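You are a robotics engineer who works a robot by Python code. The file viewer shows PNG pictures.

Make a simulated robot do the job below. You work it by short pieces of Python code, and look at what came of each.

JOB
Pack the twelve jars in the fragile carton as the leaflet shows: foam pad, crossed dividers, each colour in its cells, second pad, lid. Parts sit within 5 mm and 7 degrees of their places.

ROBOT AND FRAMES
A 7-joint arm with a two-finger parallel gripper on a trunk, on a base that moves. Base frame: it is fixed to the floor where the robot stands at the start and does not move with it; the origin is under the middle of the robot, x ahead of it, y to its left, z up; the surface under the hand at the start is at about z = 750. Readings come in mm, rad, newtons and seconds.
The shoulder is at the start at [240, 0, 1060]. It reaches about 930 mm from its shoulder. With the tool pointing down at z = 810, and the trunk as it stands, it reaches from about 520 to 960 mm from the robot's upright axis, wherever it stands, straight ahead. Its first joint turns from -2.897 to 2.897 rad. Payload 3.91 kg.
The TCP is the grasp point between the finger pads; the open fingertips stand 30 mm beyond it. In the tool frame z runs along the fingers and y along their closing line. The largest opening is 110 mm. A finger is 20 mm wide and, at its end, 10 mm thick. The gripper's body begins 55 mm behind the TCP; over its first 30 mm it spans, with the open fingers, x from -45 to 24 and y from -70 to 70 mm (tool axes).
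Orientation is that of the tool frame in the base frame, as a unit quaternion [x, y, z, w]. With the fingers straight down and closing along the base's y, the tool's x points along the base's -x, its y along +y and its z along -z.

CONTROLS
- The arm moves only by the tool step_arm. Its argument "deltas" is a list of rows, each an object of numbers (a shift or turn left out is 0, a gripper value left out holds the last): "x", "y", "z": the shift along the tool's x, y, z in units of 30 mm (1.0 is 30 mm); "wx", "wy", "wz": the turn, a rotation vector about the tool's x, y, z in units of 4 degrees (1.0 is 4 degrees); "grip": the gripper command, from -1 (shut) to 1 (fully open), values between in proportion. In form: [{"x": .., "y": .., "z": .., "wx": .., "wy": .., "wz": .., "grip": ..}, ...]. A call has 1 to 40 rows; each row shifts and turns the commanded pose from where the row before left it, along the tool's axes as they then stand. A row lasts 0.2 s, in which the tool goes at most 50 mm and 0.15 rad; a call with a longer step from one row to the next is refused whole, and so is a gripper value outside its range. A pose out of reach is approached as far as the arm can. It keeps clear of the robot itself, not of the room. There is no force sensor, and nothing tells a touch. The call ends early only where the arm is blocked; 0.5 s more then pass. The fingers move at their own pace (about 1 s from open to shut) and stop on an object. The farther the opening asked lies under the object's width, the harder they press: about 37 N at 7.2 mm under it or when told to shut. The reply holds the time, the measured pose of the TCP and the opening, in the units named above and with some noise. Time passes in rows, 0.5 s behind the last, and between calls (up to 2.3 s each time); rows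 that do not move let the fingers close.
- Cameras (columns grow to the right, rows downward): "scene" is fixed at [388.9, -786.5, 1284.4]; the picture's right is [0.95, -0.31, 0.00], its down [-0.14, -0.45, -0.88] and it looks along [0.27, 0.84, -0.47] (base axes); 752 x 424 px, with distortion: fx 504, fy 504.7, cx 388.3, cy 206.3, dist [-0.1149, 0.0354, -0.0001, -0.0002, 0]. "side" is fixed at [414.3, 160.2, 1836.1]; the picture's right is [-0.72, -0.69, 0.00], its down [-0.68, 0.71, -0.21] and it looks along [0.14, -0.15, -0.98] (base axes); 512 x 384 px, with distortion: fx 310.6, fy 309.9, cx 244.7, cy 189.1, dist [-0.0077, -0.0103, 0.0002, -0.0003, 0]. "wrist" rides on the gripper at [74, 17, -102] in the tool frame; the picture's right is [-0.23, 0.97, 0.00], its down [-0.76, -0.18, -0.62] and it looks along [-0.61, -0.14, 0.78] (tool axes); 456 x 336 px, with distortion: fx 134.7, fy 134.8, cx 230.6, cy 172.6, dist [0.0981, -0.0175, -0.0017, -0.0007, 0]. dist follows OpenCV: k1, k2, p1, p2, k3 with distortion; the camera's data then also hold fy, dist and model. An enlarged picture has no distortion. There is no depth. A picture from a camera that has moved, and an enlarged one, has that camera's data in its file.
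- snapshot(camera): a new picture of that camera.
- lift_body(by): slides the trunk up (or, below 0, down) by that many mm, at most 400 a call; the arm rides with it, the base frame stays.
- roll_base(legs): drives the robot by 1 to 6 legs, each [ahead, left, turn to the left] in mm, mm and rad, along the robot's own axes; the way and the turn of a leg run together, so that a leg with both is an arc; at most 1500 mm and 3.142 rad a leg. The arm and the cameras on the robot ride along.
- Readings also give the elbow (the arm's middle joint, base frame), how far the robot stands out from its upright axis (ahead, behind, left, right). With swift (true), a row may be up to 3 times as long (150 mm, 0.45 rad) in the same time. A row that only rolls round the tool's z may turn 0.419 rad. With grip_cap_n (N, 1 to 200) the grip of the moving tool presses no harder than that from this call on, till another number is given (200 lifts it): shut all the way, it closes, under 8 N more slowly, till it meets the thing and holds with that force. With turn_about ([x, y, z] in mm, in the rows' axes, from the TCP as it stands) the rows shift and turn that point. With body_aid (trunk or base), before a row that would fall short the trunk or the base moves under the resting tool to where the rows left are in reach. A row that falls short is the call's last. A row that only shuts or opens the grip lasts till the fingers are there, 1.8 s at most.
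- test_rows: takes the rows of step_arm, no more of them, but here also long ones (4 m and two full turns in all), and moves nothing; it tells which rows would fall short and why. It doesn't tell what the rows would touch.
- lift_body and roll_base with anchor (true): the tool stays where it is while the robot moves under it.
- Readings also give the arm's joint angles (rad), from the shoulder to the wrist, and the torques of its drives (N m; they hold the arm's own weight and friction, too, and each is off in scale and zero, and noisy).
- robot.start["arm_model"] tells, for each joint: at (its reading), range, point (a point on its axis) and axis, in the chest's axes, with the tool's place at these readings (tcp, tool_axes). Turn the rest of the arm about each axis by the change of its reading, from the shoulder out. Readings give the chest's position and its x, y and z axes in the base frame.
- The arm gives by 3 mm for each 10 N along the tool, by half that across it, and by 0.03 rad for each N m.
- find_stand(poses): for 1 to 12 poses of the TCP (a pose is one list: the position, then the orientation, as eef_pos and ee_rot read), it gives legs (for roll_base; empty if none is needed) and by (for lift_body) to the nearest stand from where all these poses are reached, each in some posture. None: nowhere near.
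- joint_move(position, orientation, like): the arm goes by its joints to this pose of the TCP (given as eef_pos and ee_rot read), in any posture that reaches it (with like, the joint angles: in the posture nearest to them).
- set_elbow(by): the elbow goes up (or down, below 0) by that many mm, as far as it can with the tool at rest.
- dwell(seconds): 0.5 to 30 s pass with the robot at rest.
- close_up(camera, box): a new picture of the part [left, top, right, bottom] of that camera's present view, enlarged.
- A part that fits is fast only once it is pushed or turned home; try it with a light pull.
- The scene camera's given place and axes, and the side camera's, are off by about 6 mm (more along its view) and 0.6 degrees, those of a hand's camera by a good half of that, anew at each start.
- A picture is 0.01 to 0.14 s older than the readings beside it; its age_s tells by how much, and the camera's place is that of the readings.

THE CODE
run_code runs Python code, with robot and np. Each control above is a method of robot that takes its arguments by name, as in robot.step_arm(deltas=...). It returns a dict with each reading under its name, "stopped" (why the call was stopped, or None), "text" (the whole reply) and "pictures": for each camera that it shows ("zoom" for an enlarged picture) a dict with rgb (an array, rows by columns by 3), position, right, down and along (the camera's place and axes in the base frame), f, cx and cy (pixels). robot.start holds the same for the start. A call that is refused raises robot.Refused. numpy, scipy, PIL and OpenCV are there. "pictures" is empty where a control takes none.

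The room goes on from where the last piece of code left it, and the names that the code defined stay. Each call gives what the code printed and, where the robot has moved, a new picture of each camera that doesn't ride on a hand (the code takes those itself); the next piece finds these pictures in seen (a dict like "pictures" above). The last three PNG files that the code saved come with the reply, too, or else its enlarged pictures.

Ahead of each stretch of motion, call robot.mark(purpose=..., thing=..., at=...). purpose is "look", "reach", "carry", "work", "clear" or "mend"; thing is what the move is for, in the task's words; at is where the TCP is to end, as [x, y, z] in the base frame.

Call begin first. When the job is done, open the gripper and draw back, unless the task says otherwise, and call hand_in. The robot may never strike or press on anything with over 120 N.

Request:
begin()

```text
The code runs in /workdir/runs/start0.
t: 0.0
eef_pos: [519.5, 143.9, 1098.1]
ee_rot: [0.001, 1.0, 0.0, 0.001]
gripper_width: 110.2
joint angles: [0.592, 1.716, -0.899, 2.175, -1.026, 2.011, -1.384]
joint torques: [-0.1, 12.75, 6.55, -3.32, -0.03, -0.07, 0.0]
elbow: [548.6, -174.7, 1132.3]
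trunk travel left (down, up): [-575.0, 107.0]
robot x, y, heading: [-1.8, -2.4, -0.001]
stands out: [617.0, 340.0, 340.0, 340.0]
chest position: [140.8, 0.9, 1059.3]
chest axes: [[1.0, 0.0, 0.0], [0.0, 1.0, 0.0], [0.0, 0.0, 1.0]]
at 0 s; pictures: scene, side
```

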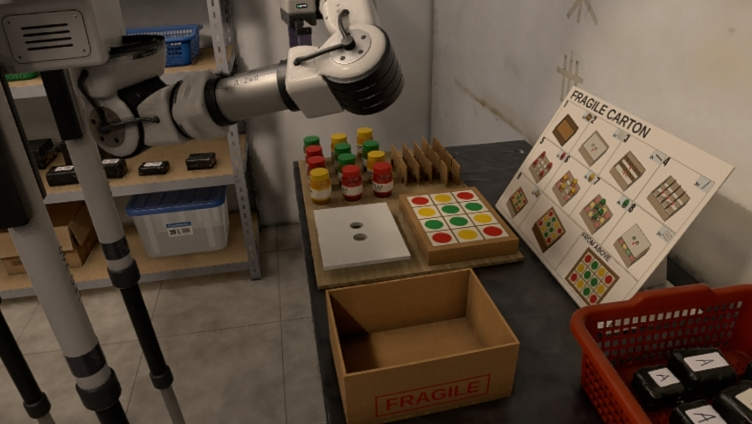

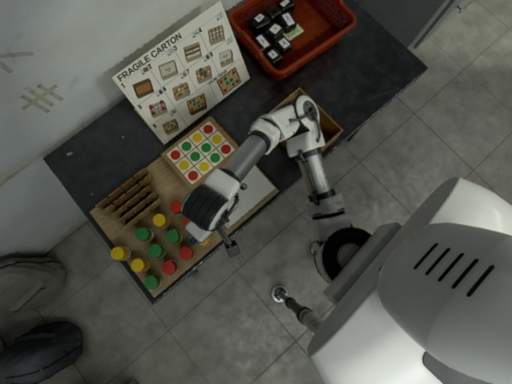

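```python
from PIL import Image
import json
def save(p,name): Image.fromarray(p['rgb']).save(name)
r=robot.close_up(camera='scene',box=[490,80,740,310]); save(r['pictures']['zoom'],'a.png'); print(r['text'])
r=robot.close_up(camera='side',box=[105,0,255,145]); save(r['pictures']['zoom'],'b.png')
r=robot.snapshot(camera='wrist'); save(r['pictures']['wrist'],'c.png')
print({k:(v if k not in('pictures',) else None) for k,v in robot.start.items()})
print({k:v for k,v in r['pictures']['wrist'].items() if k!='rgb'})
```

```text
1.73 times; it has an f, cx and cy of its own
{'stopped': None, 'text': 't: 0.0\neef_pos: [519.5, 143.9, 1098.1]\nee_rot: [0.001, 1.0, 0.0, 0.001]\ngripper_width: 110.2\njoint angles: [0.592, 1.716, -0.899, 2.175, -1.026, 2.011, -1.384]\njoint torques: [-0.1, 12.75, 6.55, -3.32, -0.03, -0.07, 0.0]\nelbow: [548.6, -174.7, 1132.3]\ntrunk travel left (down, up): [-575.0, 107.0]\nrobot x, y, heading: [-1.8, -2.4, -0.001]\nstands out: [617.0, 340.0, 340.0, 340.0]\nchest position: [140.8, 0.9, 1059.3]\nchest axes: [[1.0, 0.0, 0.0], [0.0, 1.0, 0.0], [0.0, 0.0, 1.0]]', 't': 0.0, 'eef_pos': [519.5, 143.9, 1098.1], 'ee_rot': [0.001, 1.0, 0.0, 0.001], 'gripper_width': 110.2, 'joint angles': [0.592, 1.716, -0.899, 2.175, -1.026, 2.011, -1.384], 'joint torques': [-0.1, 12.75, 6.55, -3.32, -0.03, -0.07, 0.0], 'elbow': [548.6, -174.7, 1132.3], 'trunk travel left (down, up)': [-575.0, 107.0], 'robot x, y, heading': [-1.8, -2.4, -0.001], 'stands out': [617.0, 340.0, 340.0, 340.0], 'chest position': [140.8, 0.9, 1059.3], 'chest axes': [[1.0, 0.0, 0.0], [0.0, 1.0, 0.0], [0.0, 0.0, 1.0]], 'pictures': None, 'arm_model': {'at': [0.59097, 1.71566, -0.89919, 2.17381, -1.02713, 2.00992, -1.3837], 'range': [[-2.86234, 2.86234], [-1.15192, 2.16421], [-2.56563, 2.56563], [0.03491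, 2.56563], [-2.86234, 2.86234], [-2.00713, 2.00713], [-3.00197, 3.00197]], 'point': [[100.0, 0.0, 100.0], [100.0, 0.0, 0.0], [188.7, -59.5, 15.6], [408.6, -173.8, 73.7], [420.3, -73.3, 139.2], [379.1, 144.4, 243.3], [379.1, 144.4, 173.3]], 'axis': [[0.0, 0.0, -1.0], [-0.5571, -0.8304, 0.0], [0.8217, -0.5513, 0.1444], [-0.4406, -0.4538, 0.7746], [-0.1683, 0.8893, 0.4253], [-0.9825, -0.186, 0.0], [-0.0001, 0.0001, -1.0]], 'slides': [False, False, False, False, False, False, False], 'tcp': [379.1, 144.4, 38.3], 'tool_axes': [[-1.0, 0.0, 0.0001], [0.0, 1.0, 0.0001], [-0.0001, 0.0001, -1.0]]}}
{'position': array([ 445.3,  162.6, 1199.5]), 'right': array([2.260e-01, 9.741e-01, 5.000e-04]), 'down': array([ 0.7629, -0.1774,  0.6216]), 'along': array([ 0.6057, -0.1402, -0.7833]), 'f': 134.7, 'cx': 230.6, 'cy': 172.6, 'fy': 134.8, 'dist': array([ 0.0981, -0.0175, -0.0017, -0.0007,  0.    ]), 'model': 'radial', 'age_s': 0.019}
at 0 s; pictures: a.png, b.png, c.png
```

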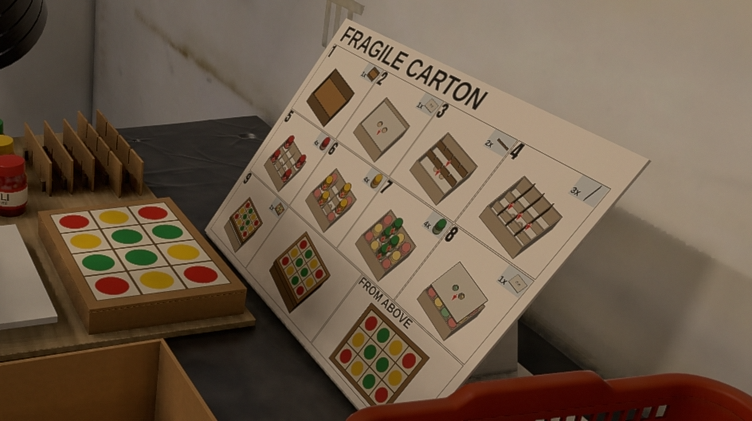

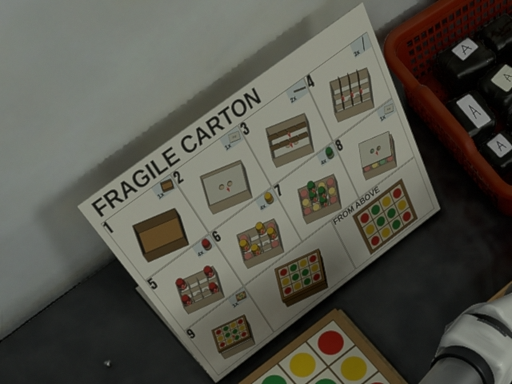

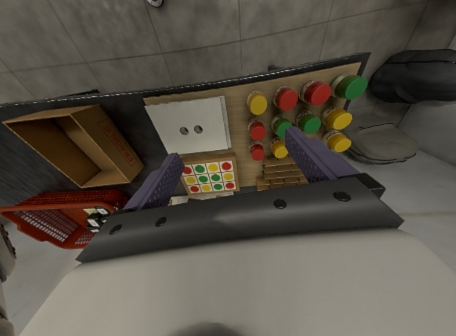

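```python
def cu(cam,box,name,scale=1):
    r=robot.close_up(camera=cam,box=box); p=r['pictures']['zoom']
    im=Image.fromarray(p['rgb'])
    if scale!=1: im=im.resize((int(im.width*scale),int(im.height*scale)),Image.BICUBIC)
    im.save(name); return p
cu('scene',[530,95,640,170],'a.png',1.6)
cu('scene',[600,140,720,230],'b.png',1.6)
cu('scene',[550,190,670,310],'c.png',1.6)
```

```text
at 0 s; pictures: a.png, b.png, c.png
```

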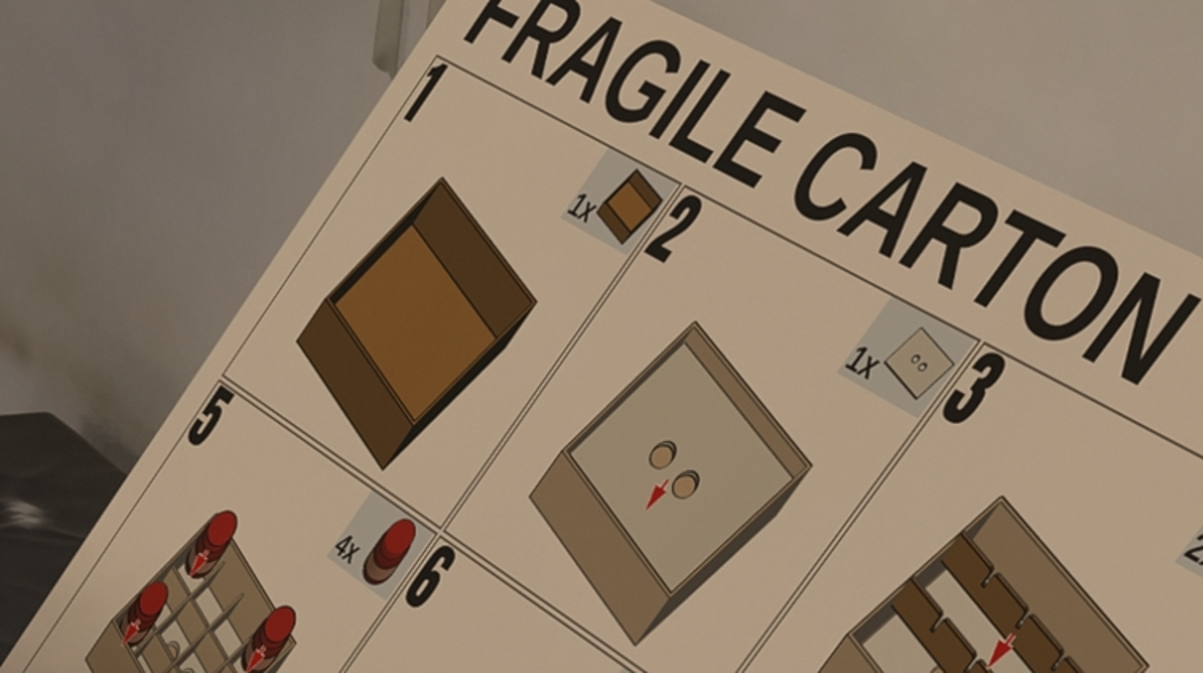

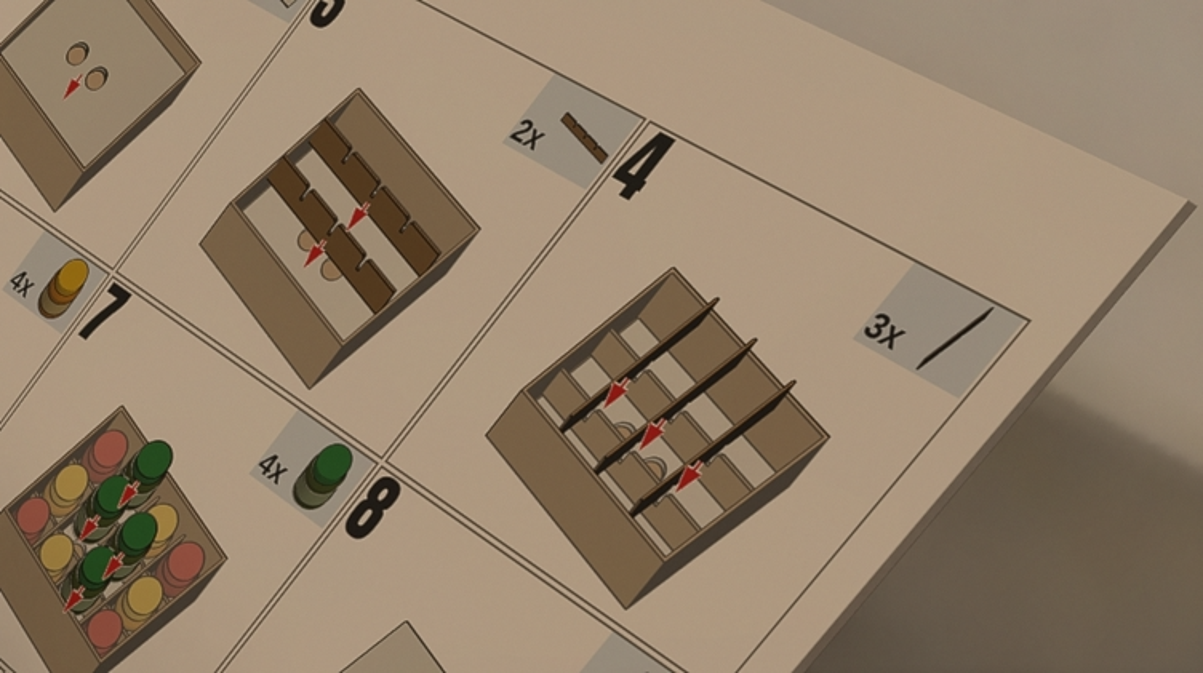

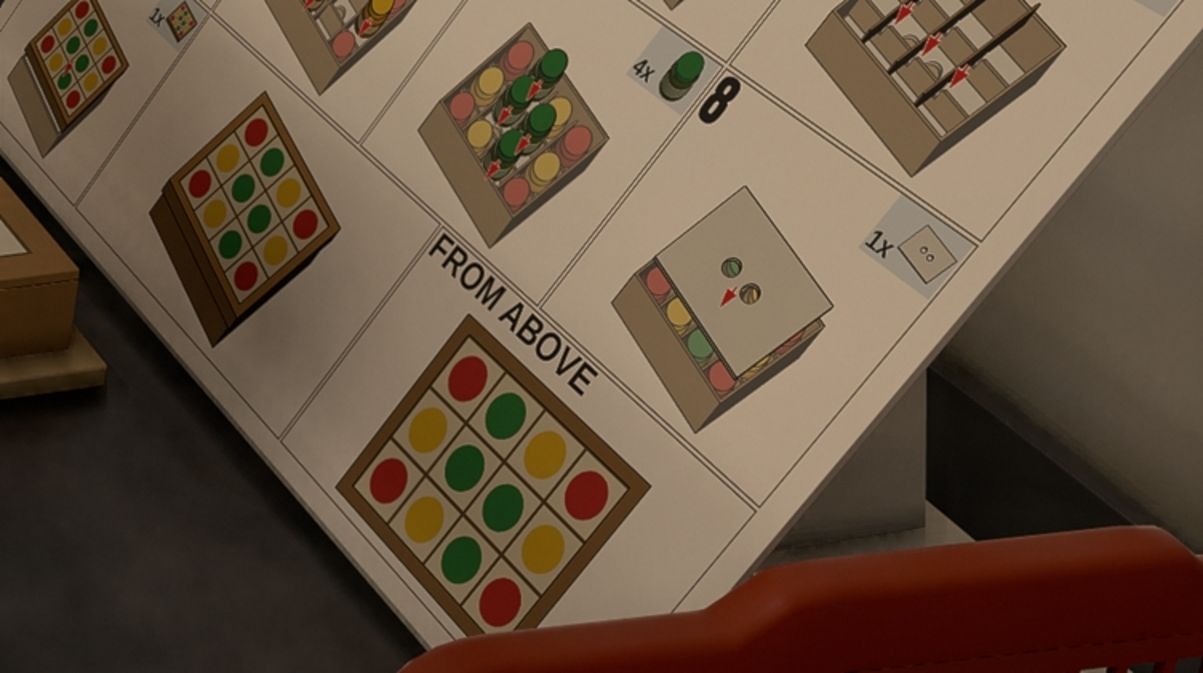

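```python
cu('scene',[380,125,480,195],'a.png',1.6)
cu('scene',[290,115,410,215],'b.png',1.6)
cu('scene',[300,180,530,300],'c.png',1.6)
```

```text
at 0 s; pictures: a.png, b.png, c.png
```

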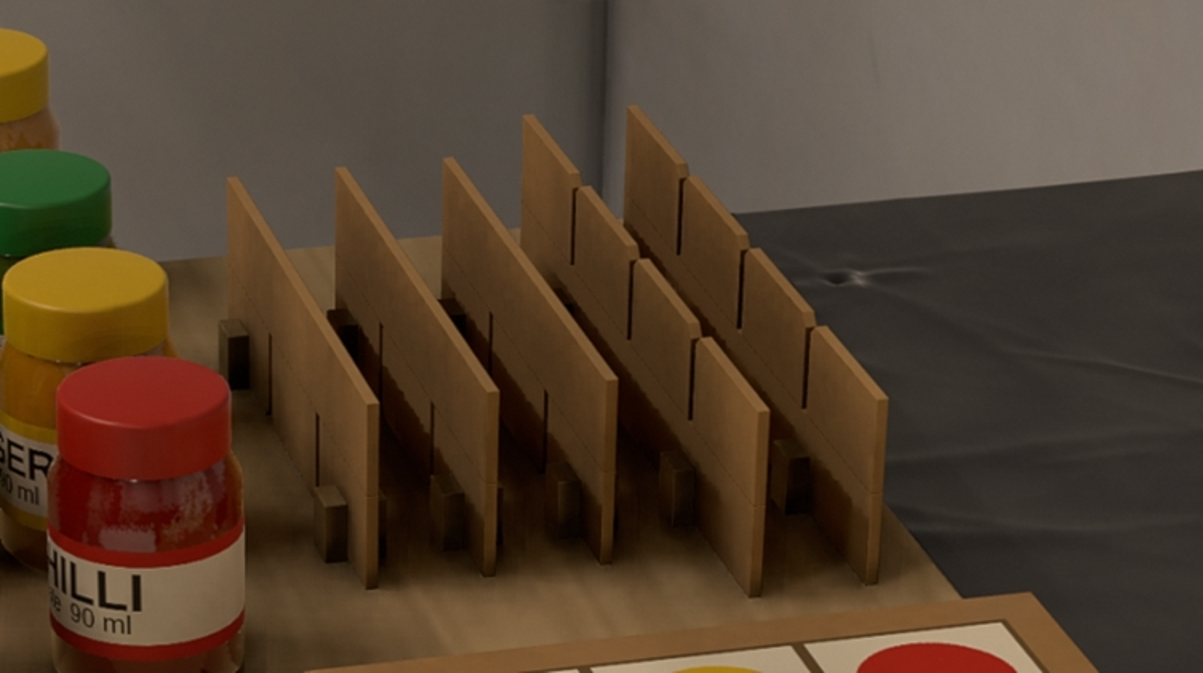

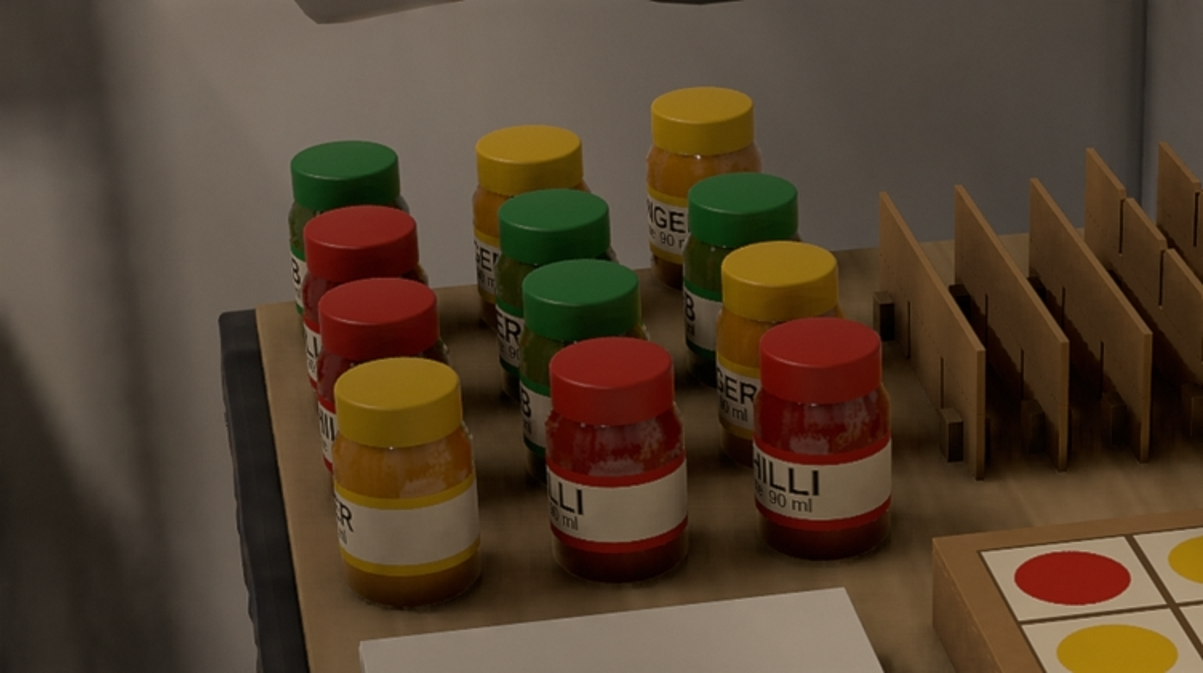

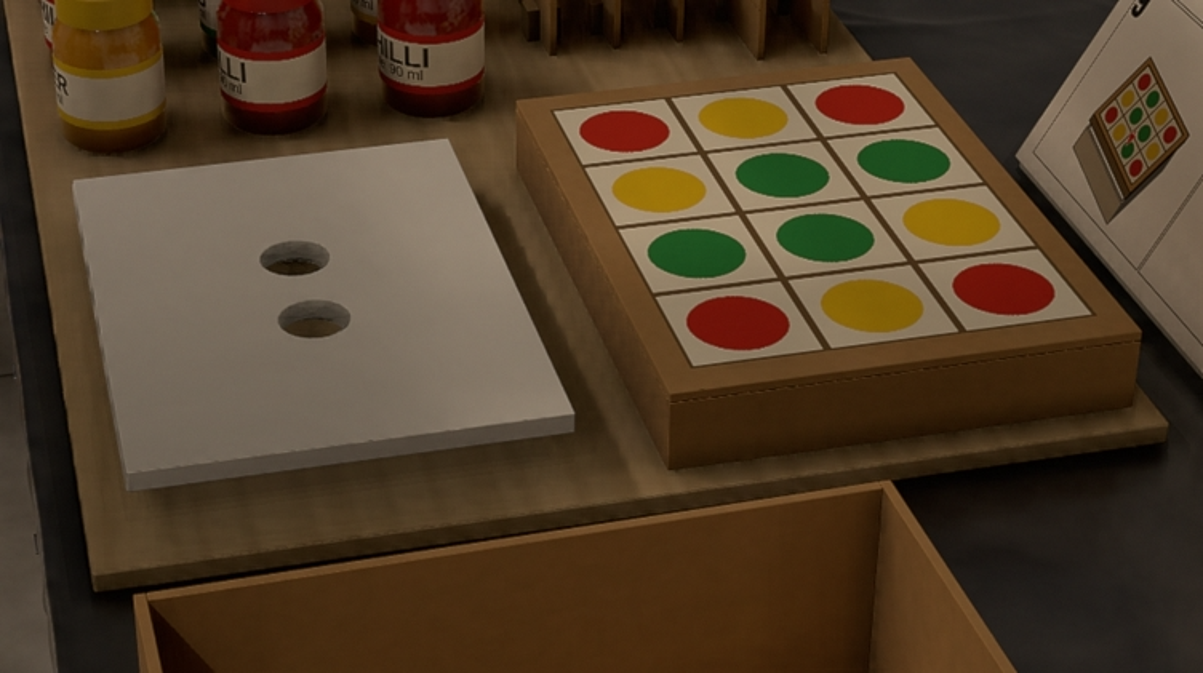

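```python
cu('scene',[305,230,425,298],'a.png',1.6)
cu('scene',[410,215,530,283],'b.png',1.6)
cu('scene',[310,260,540,424],'c.png',1.6)
```

```text
at 0 s; pictures: a.png, b.png, c.png
```

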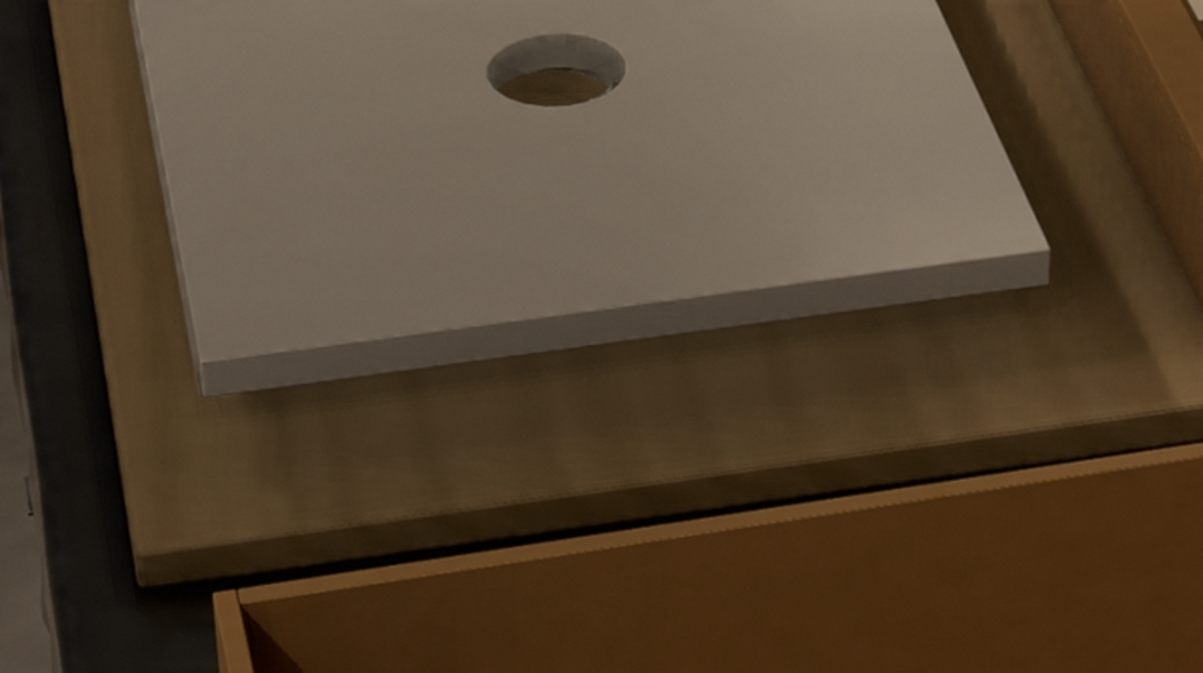

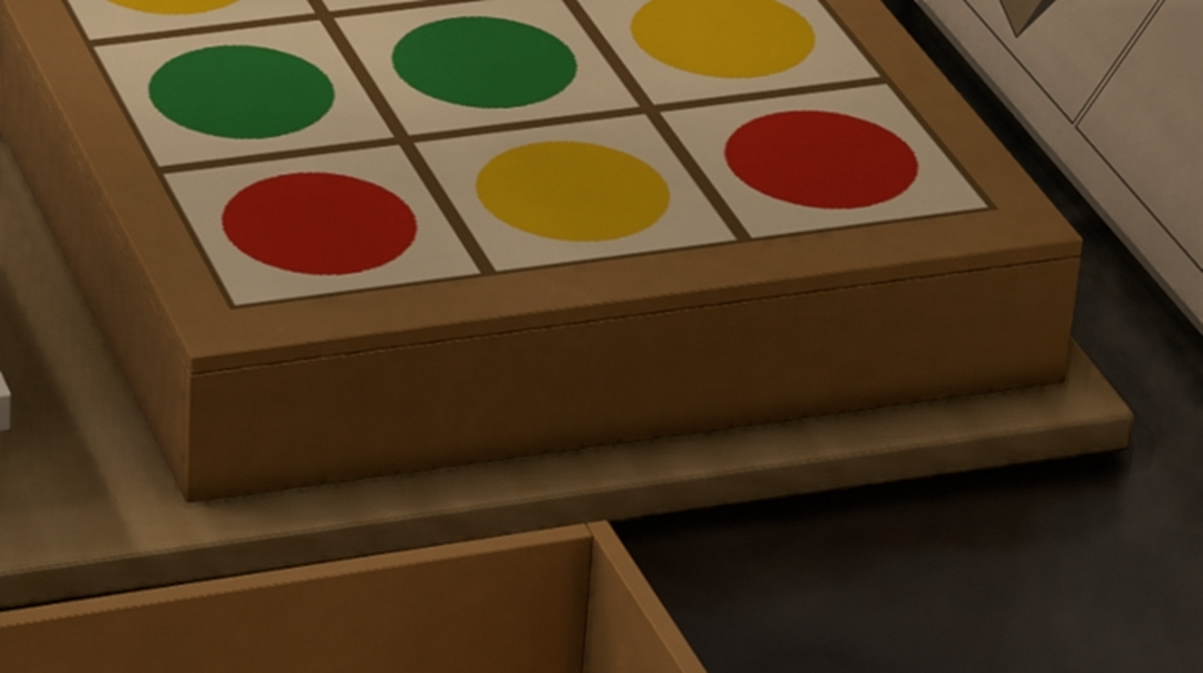

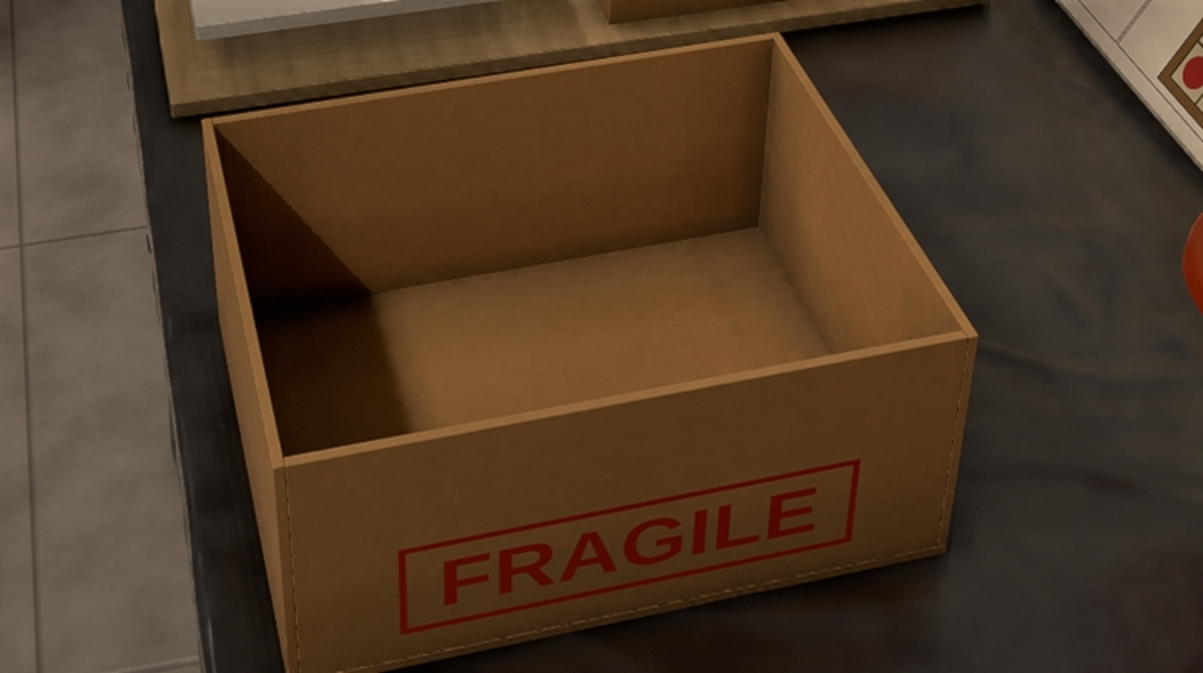

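```python
cu('side',[80,105,290,305],'a.png',2.2)
cu('wrist',[130,70,260,210],'b.png',2.6)
cu('wrist',[0,80,160,210],'c.png',2.6)
```

```text
at 0 s; pictures: a.png, b.png, c.png
```

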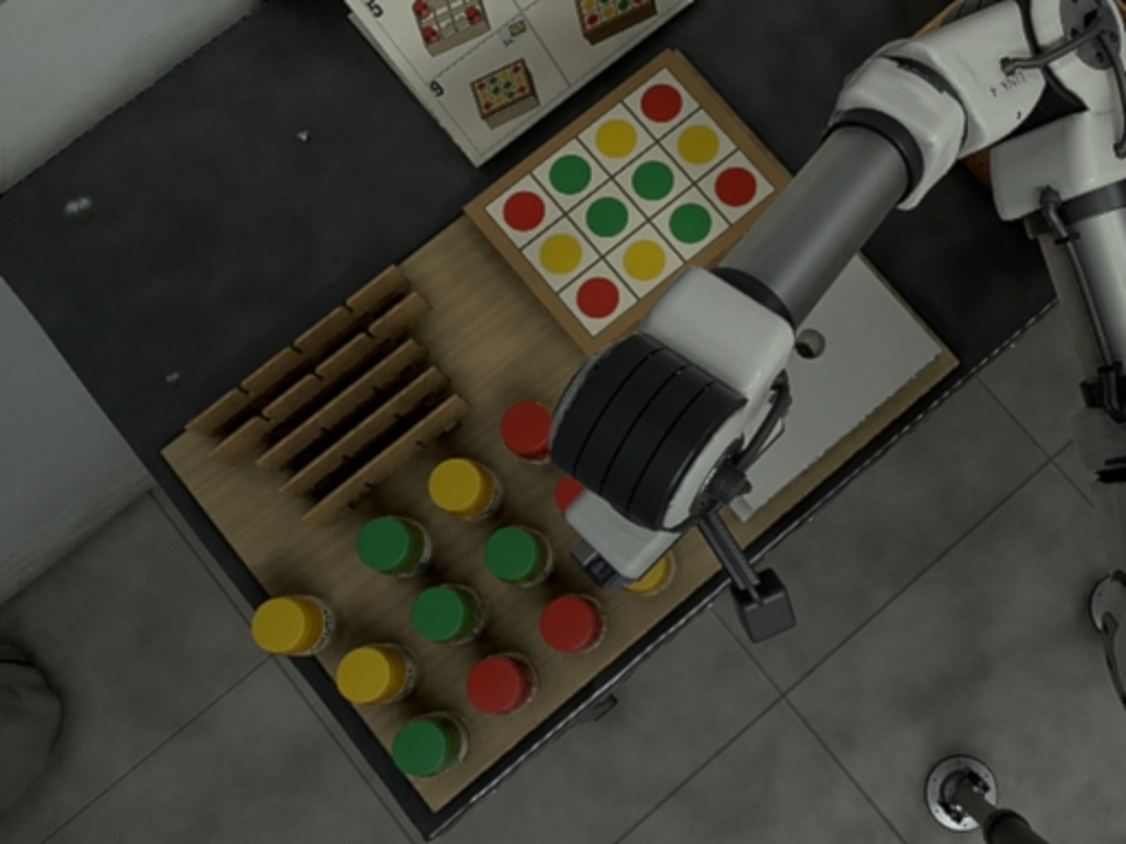

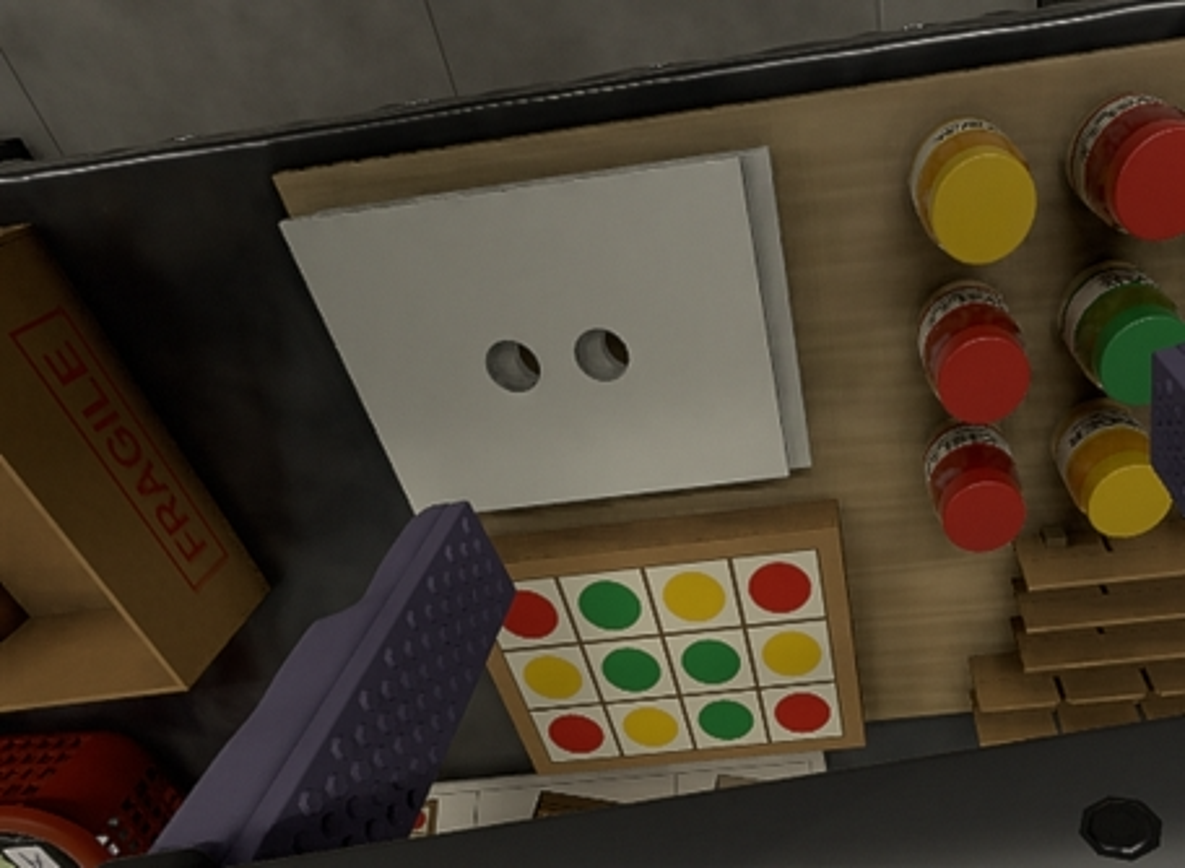

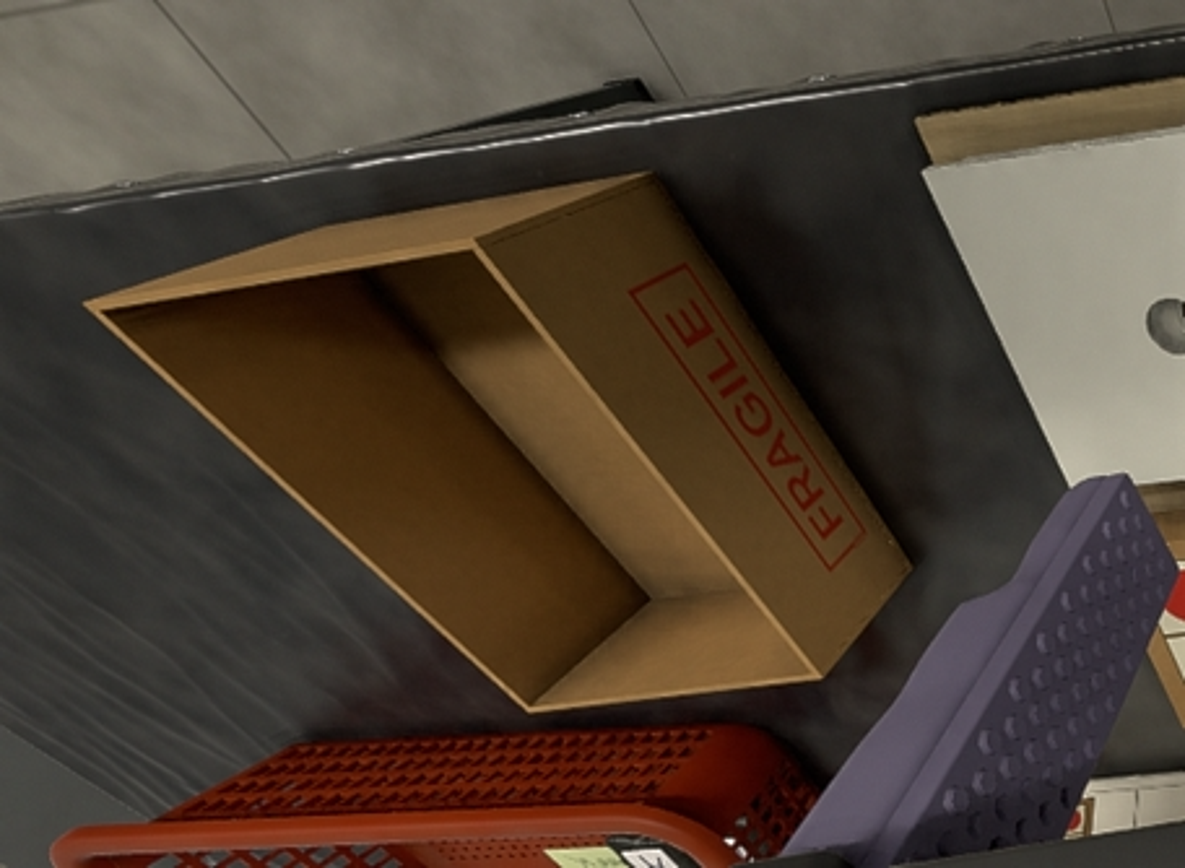

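```python
import cv2
from scipy.spatial.transform import Rotation as Rot
from scipy.optimize import least_squares
np.set_printoptions(precision=4,suppress=True,linewidth=160)
p=cu('scene',[310,260,540,424],'c.png',1.0)
print({k:(v if k!='rgb' else v.shape) for k,v in p.items()})
for c in ['scene','side']:
    print({k:(v if k!='rgb' else v.shape) for k,v in robot.start['pictures'][c].items()})
p=cu('wrist',[0,80,160,210],'c.png',1.0)
print({k:(v if k!='rgb' else v.shape) for k,v in p.items()})
r=robot.snapshot(camera='wrist'); print(r.keys()); print(r['text'])
print([m for m in dir(robot) if not m.startswith('_')])
import os; os.remove('c.png')
```

```text
{'position': array([ 388.9, -786.5, 1284.4]), 'right': array([ 0.9518, -0.3068,  0.    ]), 'down': array([-0.1436, -0.4457, -0.8836]), 'along': array([ 0.2711,  0.841 , -0.4682]), 'f': 1242.4, 'cx': 281.7, 'cy': -132.7, 'age_s': 0.073, 'rgb': (421, 752, 3)}
{'position': array([ 388.9, -786.5, 1284.4]), 'right': array([ 0.9518, -0.3068,  0.    ]), 'down': array([-0.1436, -0.4457, -0.8836]), 'along': array([ 0.2711,  0.841 , -0.4682]), 'f': 504.0, 'cx': 388.3, 'cy': 206.3, 'fy': 504.7, 'dist': array([-0.1149,  0.0354, -0.0001, -0.0002,  0.    ]), 'model': 'radial', 'age_s': 0.073, 'rgb': (424, 752, 3)}
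{'position': array([ 414.3,  160.2, 1836.1]), 'right': array([-0.7236, -0.6902,  0.    ]), 'down': array([-0.675 ,  0.7078, -0.2083]), 'along': array([ 0.1438, -0.1507, -0.9781]), 'f': 310.6, 'cx': 244.7, 'cy': 189.1, 'fy': 309.9, 'dist': array([-0.0077, -0.0103,  0.0002, -0.0003,  0.    ]), 'model': 'radial', 'age_s': 0.075, 'rgb': (384, 512, 3)}
{'position': array([ 445.3,  162.6, 1199.5]), 'right': array([0.226 , 0.9741, 0.0005]), 'down': array([ 0.7629, -0.1774,  0.6216]), 'along': array([ 0.6057, -0.1402, -0.7833]), 'f': 364.3, 'cx': 575.8, 'cy': 235.5, 'age_s': 0.019, 'rgb': (334, 456, 3)}
dict_keys(['stopped', 'text', 'taken', 'pictures'])
taken
['Refused', 'start']
at 0 s; pictures: 017_zoom.png, 018_zoom.png
```

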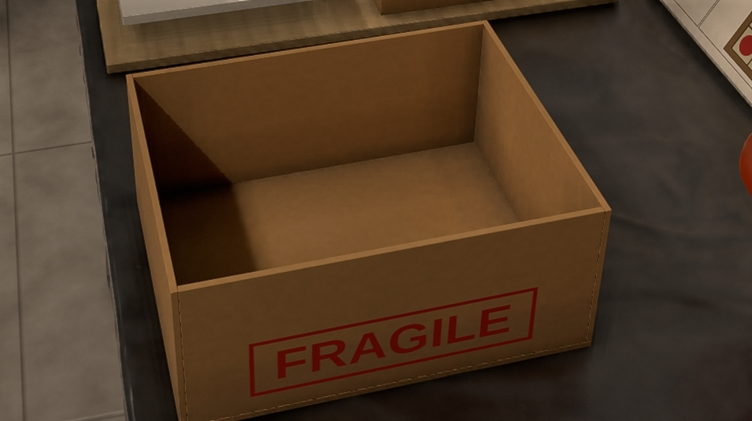

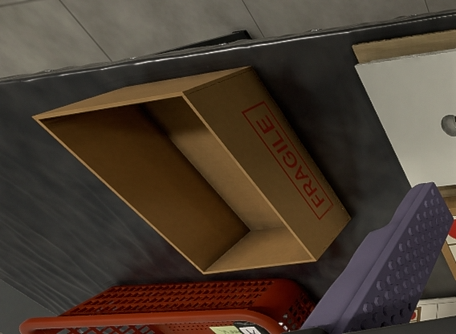

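```python
def view(cam,box,name=None,scale=1.0,gain=1.0):
    r=robot.close_up(camera=cam,box=[float(b) for b in box]); p=dict(r['pictures']['zoom'])
    im=p['rgb']
    if scale!=1:
        h,w=im.shape[:2]; W,H=int(w*scale),int(h*scale)
        im=cv2.resize(im,(W,H),interpolation=cv2.INTER_CUBIC)
        sx,sy=W/w,H/h
        p['cx']=(p['cx']+.5)*sx-.5; p['cy']=(p['cy']+.5)*sy-.5; p['fy']=p['f']*sy; p['f']=p['f']*sx
    else: p['fy']=p['f']
    p['rgb']=im; p['cam']=cam
    if name: Image.fromarray(np.clip(im.astype(float)*gain,0,255).astype(np.uint8)).save(name)
    return p
def Rm(p):
    M=np.array([p['right'],p['down'],p['along']],float).T
    U,_,Vt=np.linalg.svd(M); return U@Vt
def nrm(p,uv):
    uv=np.array(uv,float).reshape(-1,2)
    if 'dist' in p:
        K=np.array([[p['f'],0,p['cx']],[0,p['fy'],p['cy']],[0,0,1]])
        return cv2.undistortPointsIter(uv.reshape(-1,1,2),K,np.array(p['dist']),None,None,(3,50,1e-9)).reshape(-1,2)
    return np.c_[(uv[:,0]-p['cx'])/p['f'],(uv[:,1]-p['cy'])/p.get('fy',p['f'])]
def ray(p,uv):
    n=nrm(p,uv)[0]; d=Rm(p)@np.r_[n,1]; return np.array(p['position'],float),d/np.linalg.norm(d)
def onz(p,uv,z):
    o,d=ray(p,uv); return o+d*(z-o[2])/d[2]
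def tri(obs):
    A=np.zeros((3,3));b=np.zeros(3);R=[]
    for p,uv in obs:
        o,d=ray(p,uv); M=np.eye(3)-np.outer(d,d); A+=M;b+=M@o;R.append((o,M))
    X=np.linalg.solve(A,b); return X,[round(float(np.linalg.norm(M@(X-o))),1) for o,M in R]
sC=view('scene',[310,260,540,424],None,1.6)
sP=view('scene',[300,180,530,300],None,1.6)
sJ=view('scene',[290,115,410,215],None,1.6)
sD=view('scene',[380,125,480,195],None,1.6)
dT=view('side',[80,105,290,305],None,2.2)
wP=view('wrist',[130,70,260,210],None,2.6)
wC=view('wrist',[0,80,160,210],'a.png',2.6)
print('carton near-left',tri([(sC,(202,120)),(wC,(474,239))]))
print('carton far-left',tri([(sC,(779,33)),(wC,(821,679))]))
print('carton far-right',tri([(sC,(978,336)),(wC,(530,713))]))
print('carton near-right',tri([(sC,(274,469)),(wC,(83,303))]))
print('carton bottom far right',onz(sC,(945,550),750))
print('pad top',tri([(sP,(126,474)),(wP,(279,222))]),tri([(sP,(73,181)),(wP,(739,155))]),tri([(sP,(448,139)),(wP,(788,476))]))
print('holes',tri([(sP,(294,258)),(wP,(602,355))]),tri([(sP,(314,319)),(wP,(513,366))]))
print('lid',tri([(sP,(516,100)),(wP,(839,531)),(dT,(587,357))]),tri([(sP,(909,58)),(wP,(865,745)),(dT,(464,208))]),tri([(sP,(1142,332)),(wP,(538,773)),(dT,(670,48))]))
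print('tray corner',tri([(sP,(92,576)),(wP,(273,175)),(dT,(958,362))]))
print('jar',tri([(sJ,(397,382)),(wP,(983,206))]),tri([(sJ,(611,360)),(wP,(982,376))]),tri([(sJ,(821,340)),(wP,(984,514)),(dT,(527,429))]))
```

```text
carton near-left (array([ 472.3104, -219.7219,  850.2467]), [6.6, 6.6])
carton far-left (array([ 687.6446, -240.5394,  851.9072]), [7.2, 7.2])
carton far-right (array([ 674.3847, -402.9156,  851.6641]), [7.1, 7.1])
carton near-right (array([ 458.9173, -383.5556,  849.7923]), [7.2, 7.2])
carton bottom far right [ 688.549  -393.3728  750.    ]
pad top (array([494.1024, -83.0544, 794.5376]), [7.0, 7.0]) (array([513.9277, 118.6299, 796.1031]), [6.9, 6.9]) (array([663.7727, 102.5685, 796.3801]), [7.3, 7.3])
holes (array([580.9818,  31.8251, 795.8946]), [7.0, 7.0]) (array([576.7095, -11.9279, 795.5369]), [7.2, 7.2])
lid (array([701.0403, 125.656 , 797.4497]), [6.9, 7.4, 4.0]) (array([869.374 , 107.5738, 797.3059]), [10.1, 7.7, 5.1]) (array([ 847.0483, -115.4127,  796.2234]), [11.0, 8.6, 6.6])
tray corner (array([479.9415, -88.3208, 762.522 ]), [6.6, 8.6, 4.7])
jar (array([545.6224, 209.5482, 838.842 ]), [7.2, 7.2]) (array([614.5264, 202.3275, 838.7088]), [8.2, 8.2]) (array([684.7071, 199.4441, 836.4148]), [9.4, 8.0, 3.9])
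at 0 s; pictures: a.png
```

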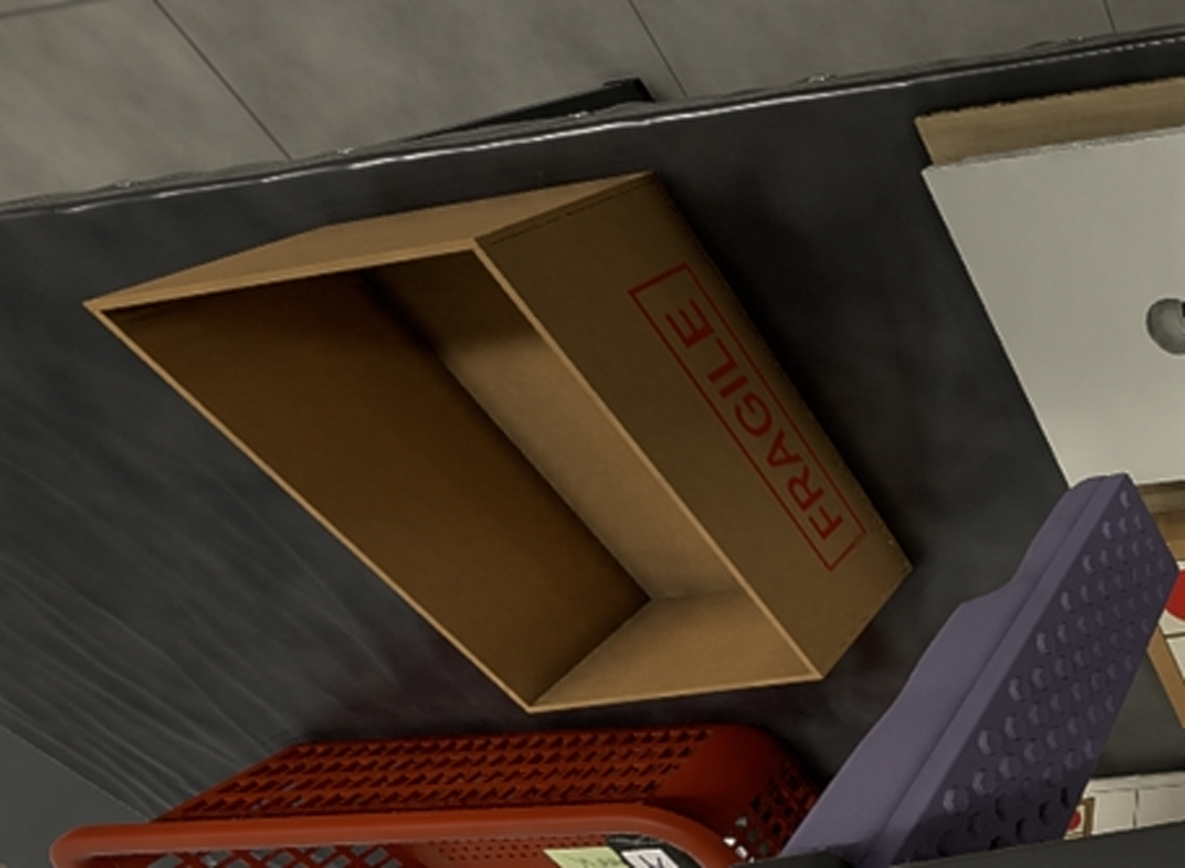

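```python
a=view('wrist',[165,90,240,146],'a.png',2.6,1.5)
b=view('scene',[305,195,425,263],'b.png',1.6,1.5)
c=view('side',[195,160,285,235],'c.png',2.2,1.5)
```

```text
at 0 s; pictures: a.png, b.png, c.png
```

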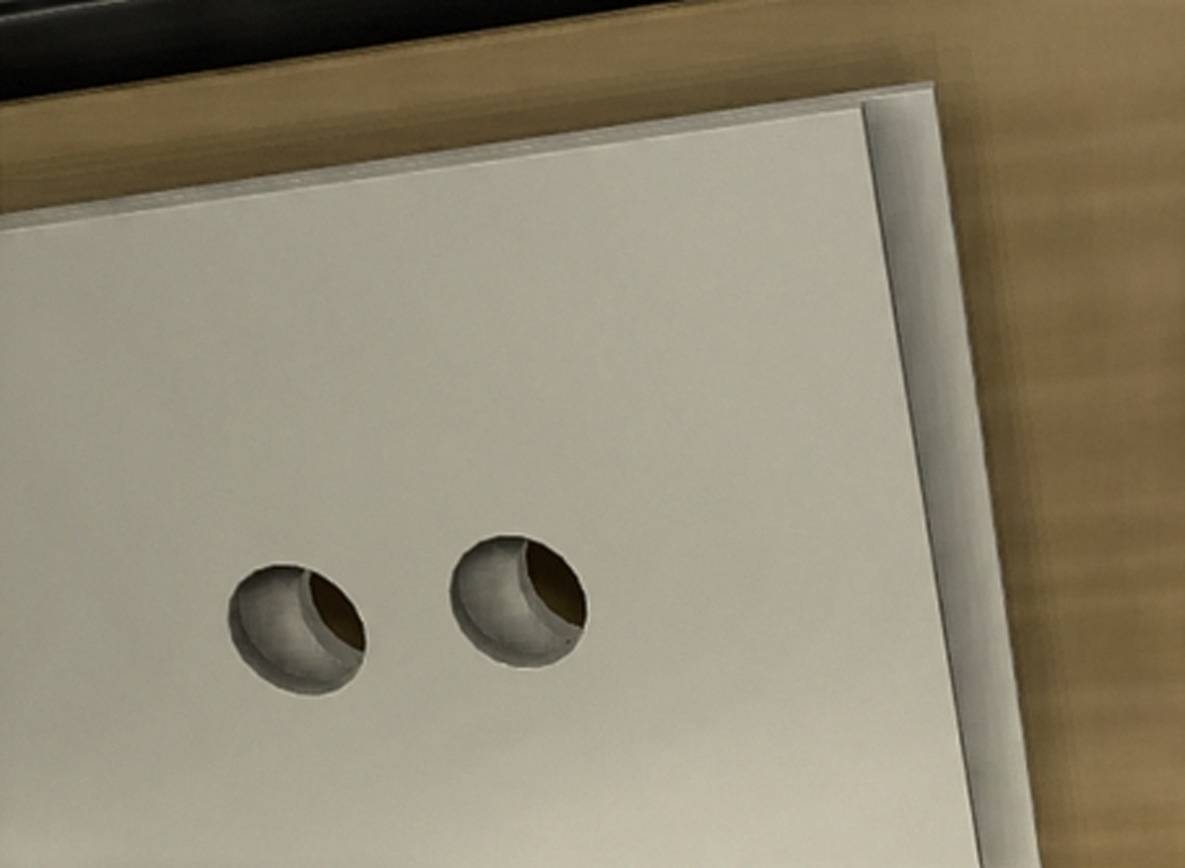

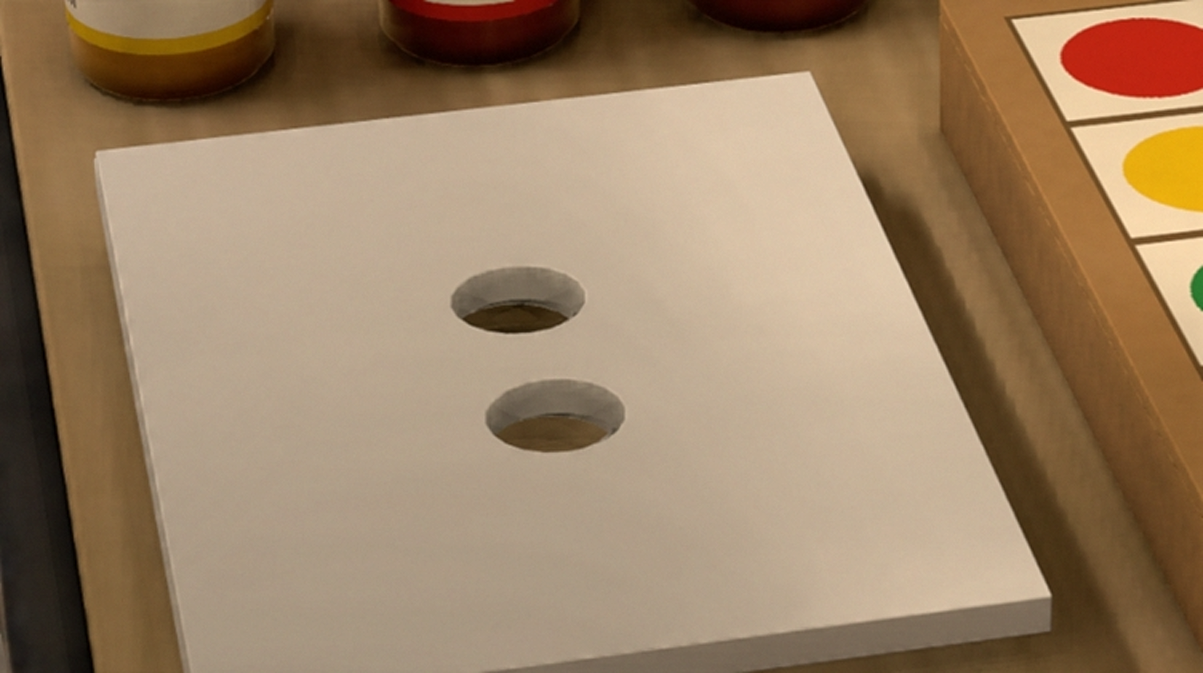

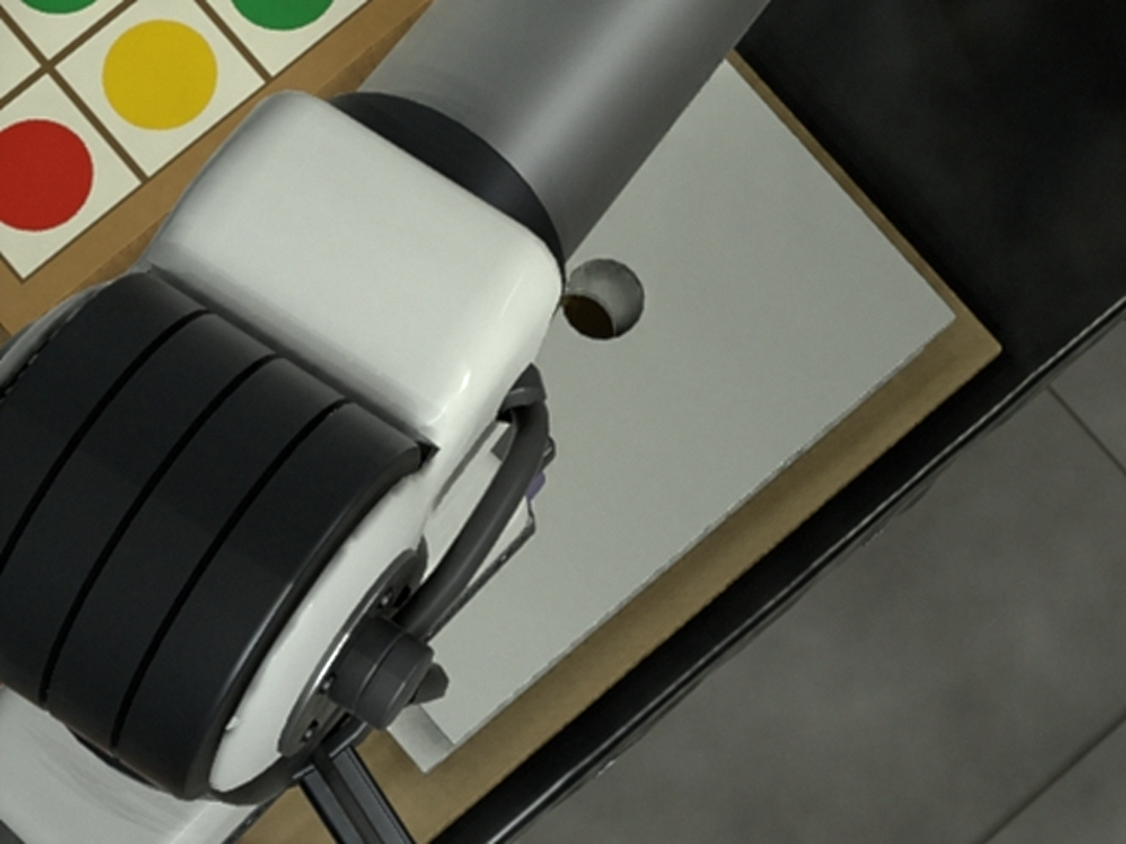

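```python
import time
CAM={'scene':(752,424,504.0),'side':(512,384,310.6),'wrist':(456,336,134.7)}
def mosaic(cam,box,zoom=6.0,F=None):
    W,H,f0=CAM[cam]; tw,th=W/zoom,H/zoom
    nx=max(1,int(np.ceil((box[2]-box[0]-tw)/(tw*0.85)))+1); ny=max(1,int(np.ceil((box[3]-box[1]-th)/(th*0.85)))+1)
    xs=np.linspace(box[0],max(box[0],box[2]-tw),nx); ys=np.linspace(box[1],max(box[1],box[3]-th),ny)
    T=[]
    for y in ys:
        for x in xs:
            x=min(x,W-tw); y=min(y,H-th)
            T.append(robot.close_up(camera=cam,box=[float(x),float(y),float(x+tw),float(y+th)])['pictures']['zoom'])
    F=F or f0*zoom
    lo=np.min([[(0-t['cx'])/t['f'],(0-t['cy'])/t['f']] for t in T],0); hi=np.max([[(t['rgb'].shape[1]-1-t['cx'])/t['f'],(t['rgb'].shape[0]-1-t['cy'])/t['f']] for t in T],0)
    w,h=np.ceil((hi-lo)*F).astype(int); cx,cy=-lo*F
    acc=np.zeros((h,w,3),np.float32); ww=np.zeros((h,w),np.float32)
    for t in T:
        s=F/t['f']; M=np.array([[s,0,cx-s*t['cx']],[0,s,cy-s*t['cy']]])
        hh,w2=t['rgb'].shape[:2]
        wt=np.minimum.outer(np.minimum(np.arange(hh),np.arange(hh)[::-1]),np.minimum(np.arange(w2),np.arange(w2)[::-1])).astype(np.float32)
        wt=np.clip(wt-1,0,20)
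        wt=cv2.warpAffine(wt,M,(w,h)); acc+=cv2.warpAffine(t['rgb'].astype(np.float32),M,(w,h),flags=cv2.INTER_CUBIC,borderMode=cv2.BORDER_REPLICATE)*wt[...,None]; ww+=wt
    im=np.clip(acc/np.maximum(ww,1e-6)[...,None],0,255).astype(np.uint8)
    p={k:T[0][k] for k in('position','right','down','along')}; p.update(rgb=im,f=F,fy=F,cx=cx,cy=cy,cam=cam,n=len(T))
    return p
t=time.time()
S0=mosaic('scene',[270,0,540,424]); print(time.time()-t,S0['n'],S0['rgb'].shape)
D0=mosaic('side',[85,85,350,305]); print(time.time()-t,D0['n'],D0['rgb'].shape)
W0=mosaic('wrist',[0,60,390,230]); print(time.time()-t,W0['n'],W0['rgb'].shape)
def crop(p,box,name,scale=1,gain=1.3):
    x0,y0,x1,y1=[int(b) for b in box]; im=p['rgb'][max(y0,0):y1,max(x0,0):x1]
    im=cv2.resize(im,None,fx=scale,fy=scale,interpolation=cv2.INTER_CUBIC if scale>1 else cv2.INTER_AREA)
    Image.fromarray(np.clip(im*float(gain),0,255).astype(np.uint8)).save(name)
crop(S0,[0,0,9999,9999],'a.png',0.5); crop(D0,[0,0,9999,9999],'b.png',0.7); crop(W0,[0,0,9999,9999],'c.png',0.7)
```

```text
41.112627029418945 21 (2619, 1704, 3)
58.914894342422485 16 (1328, 1597, 3)
84.78884100914001 24 (986, 2143, 3)
at 0 s; pictures: a.png, b.png, c.png
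```

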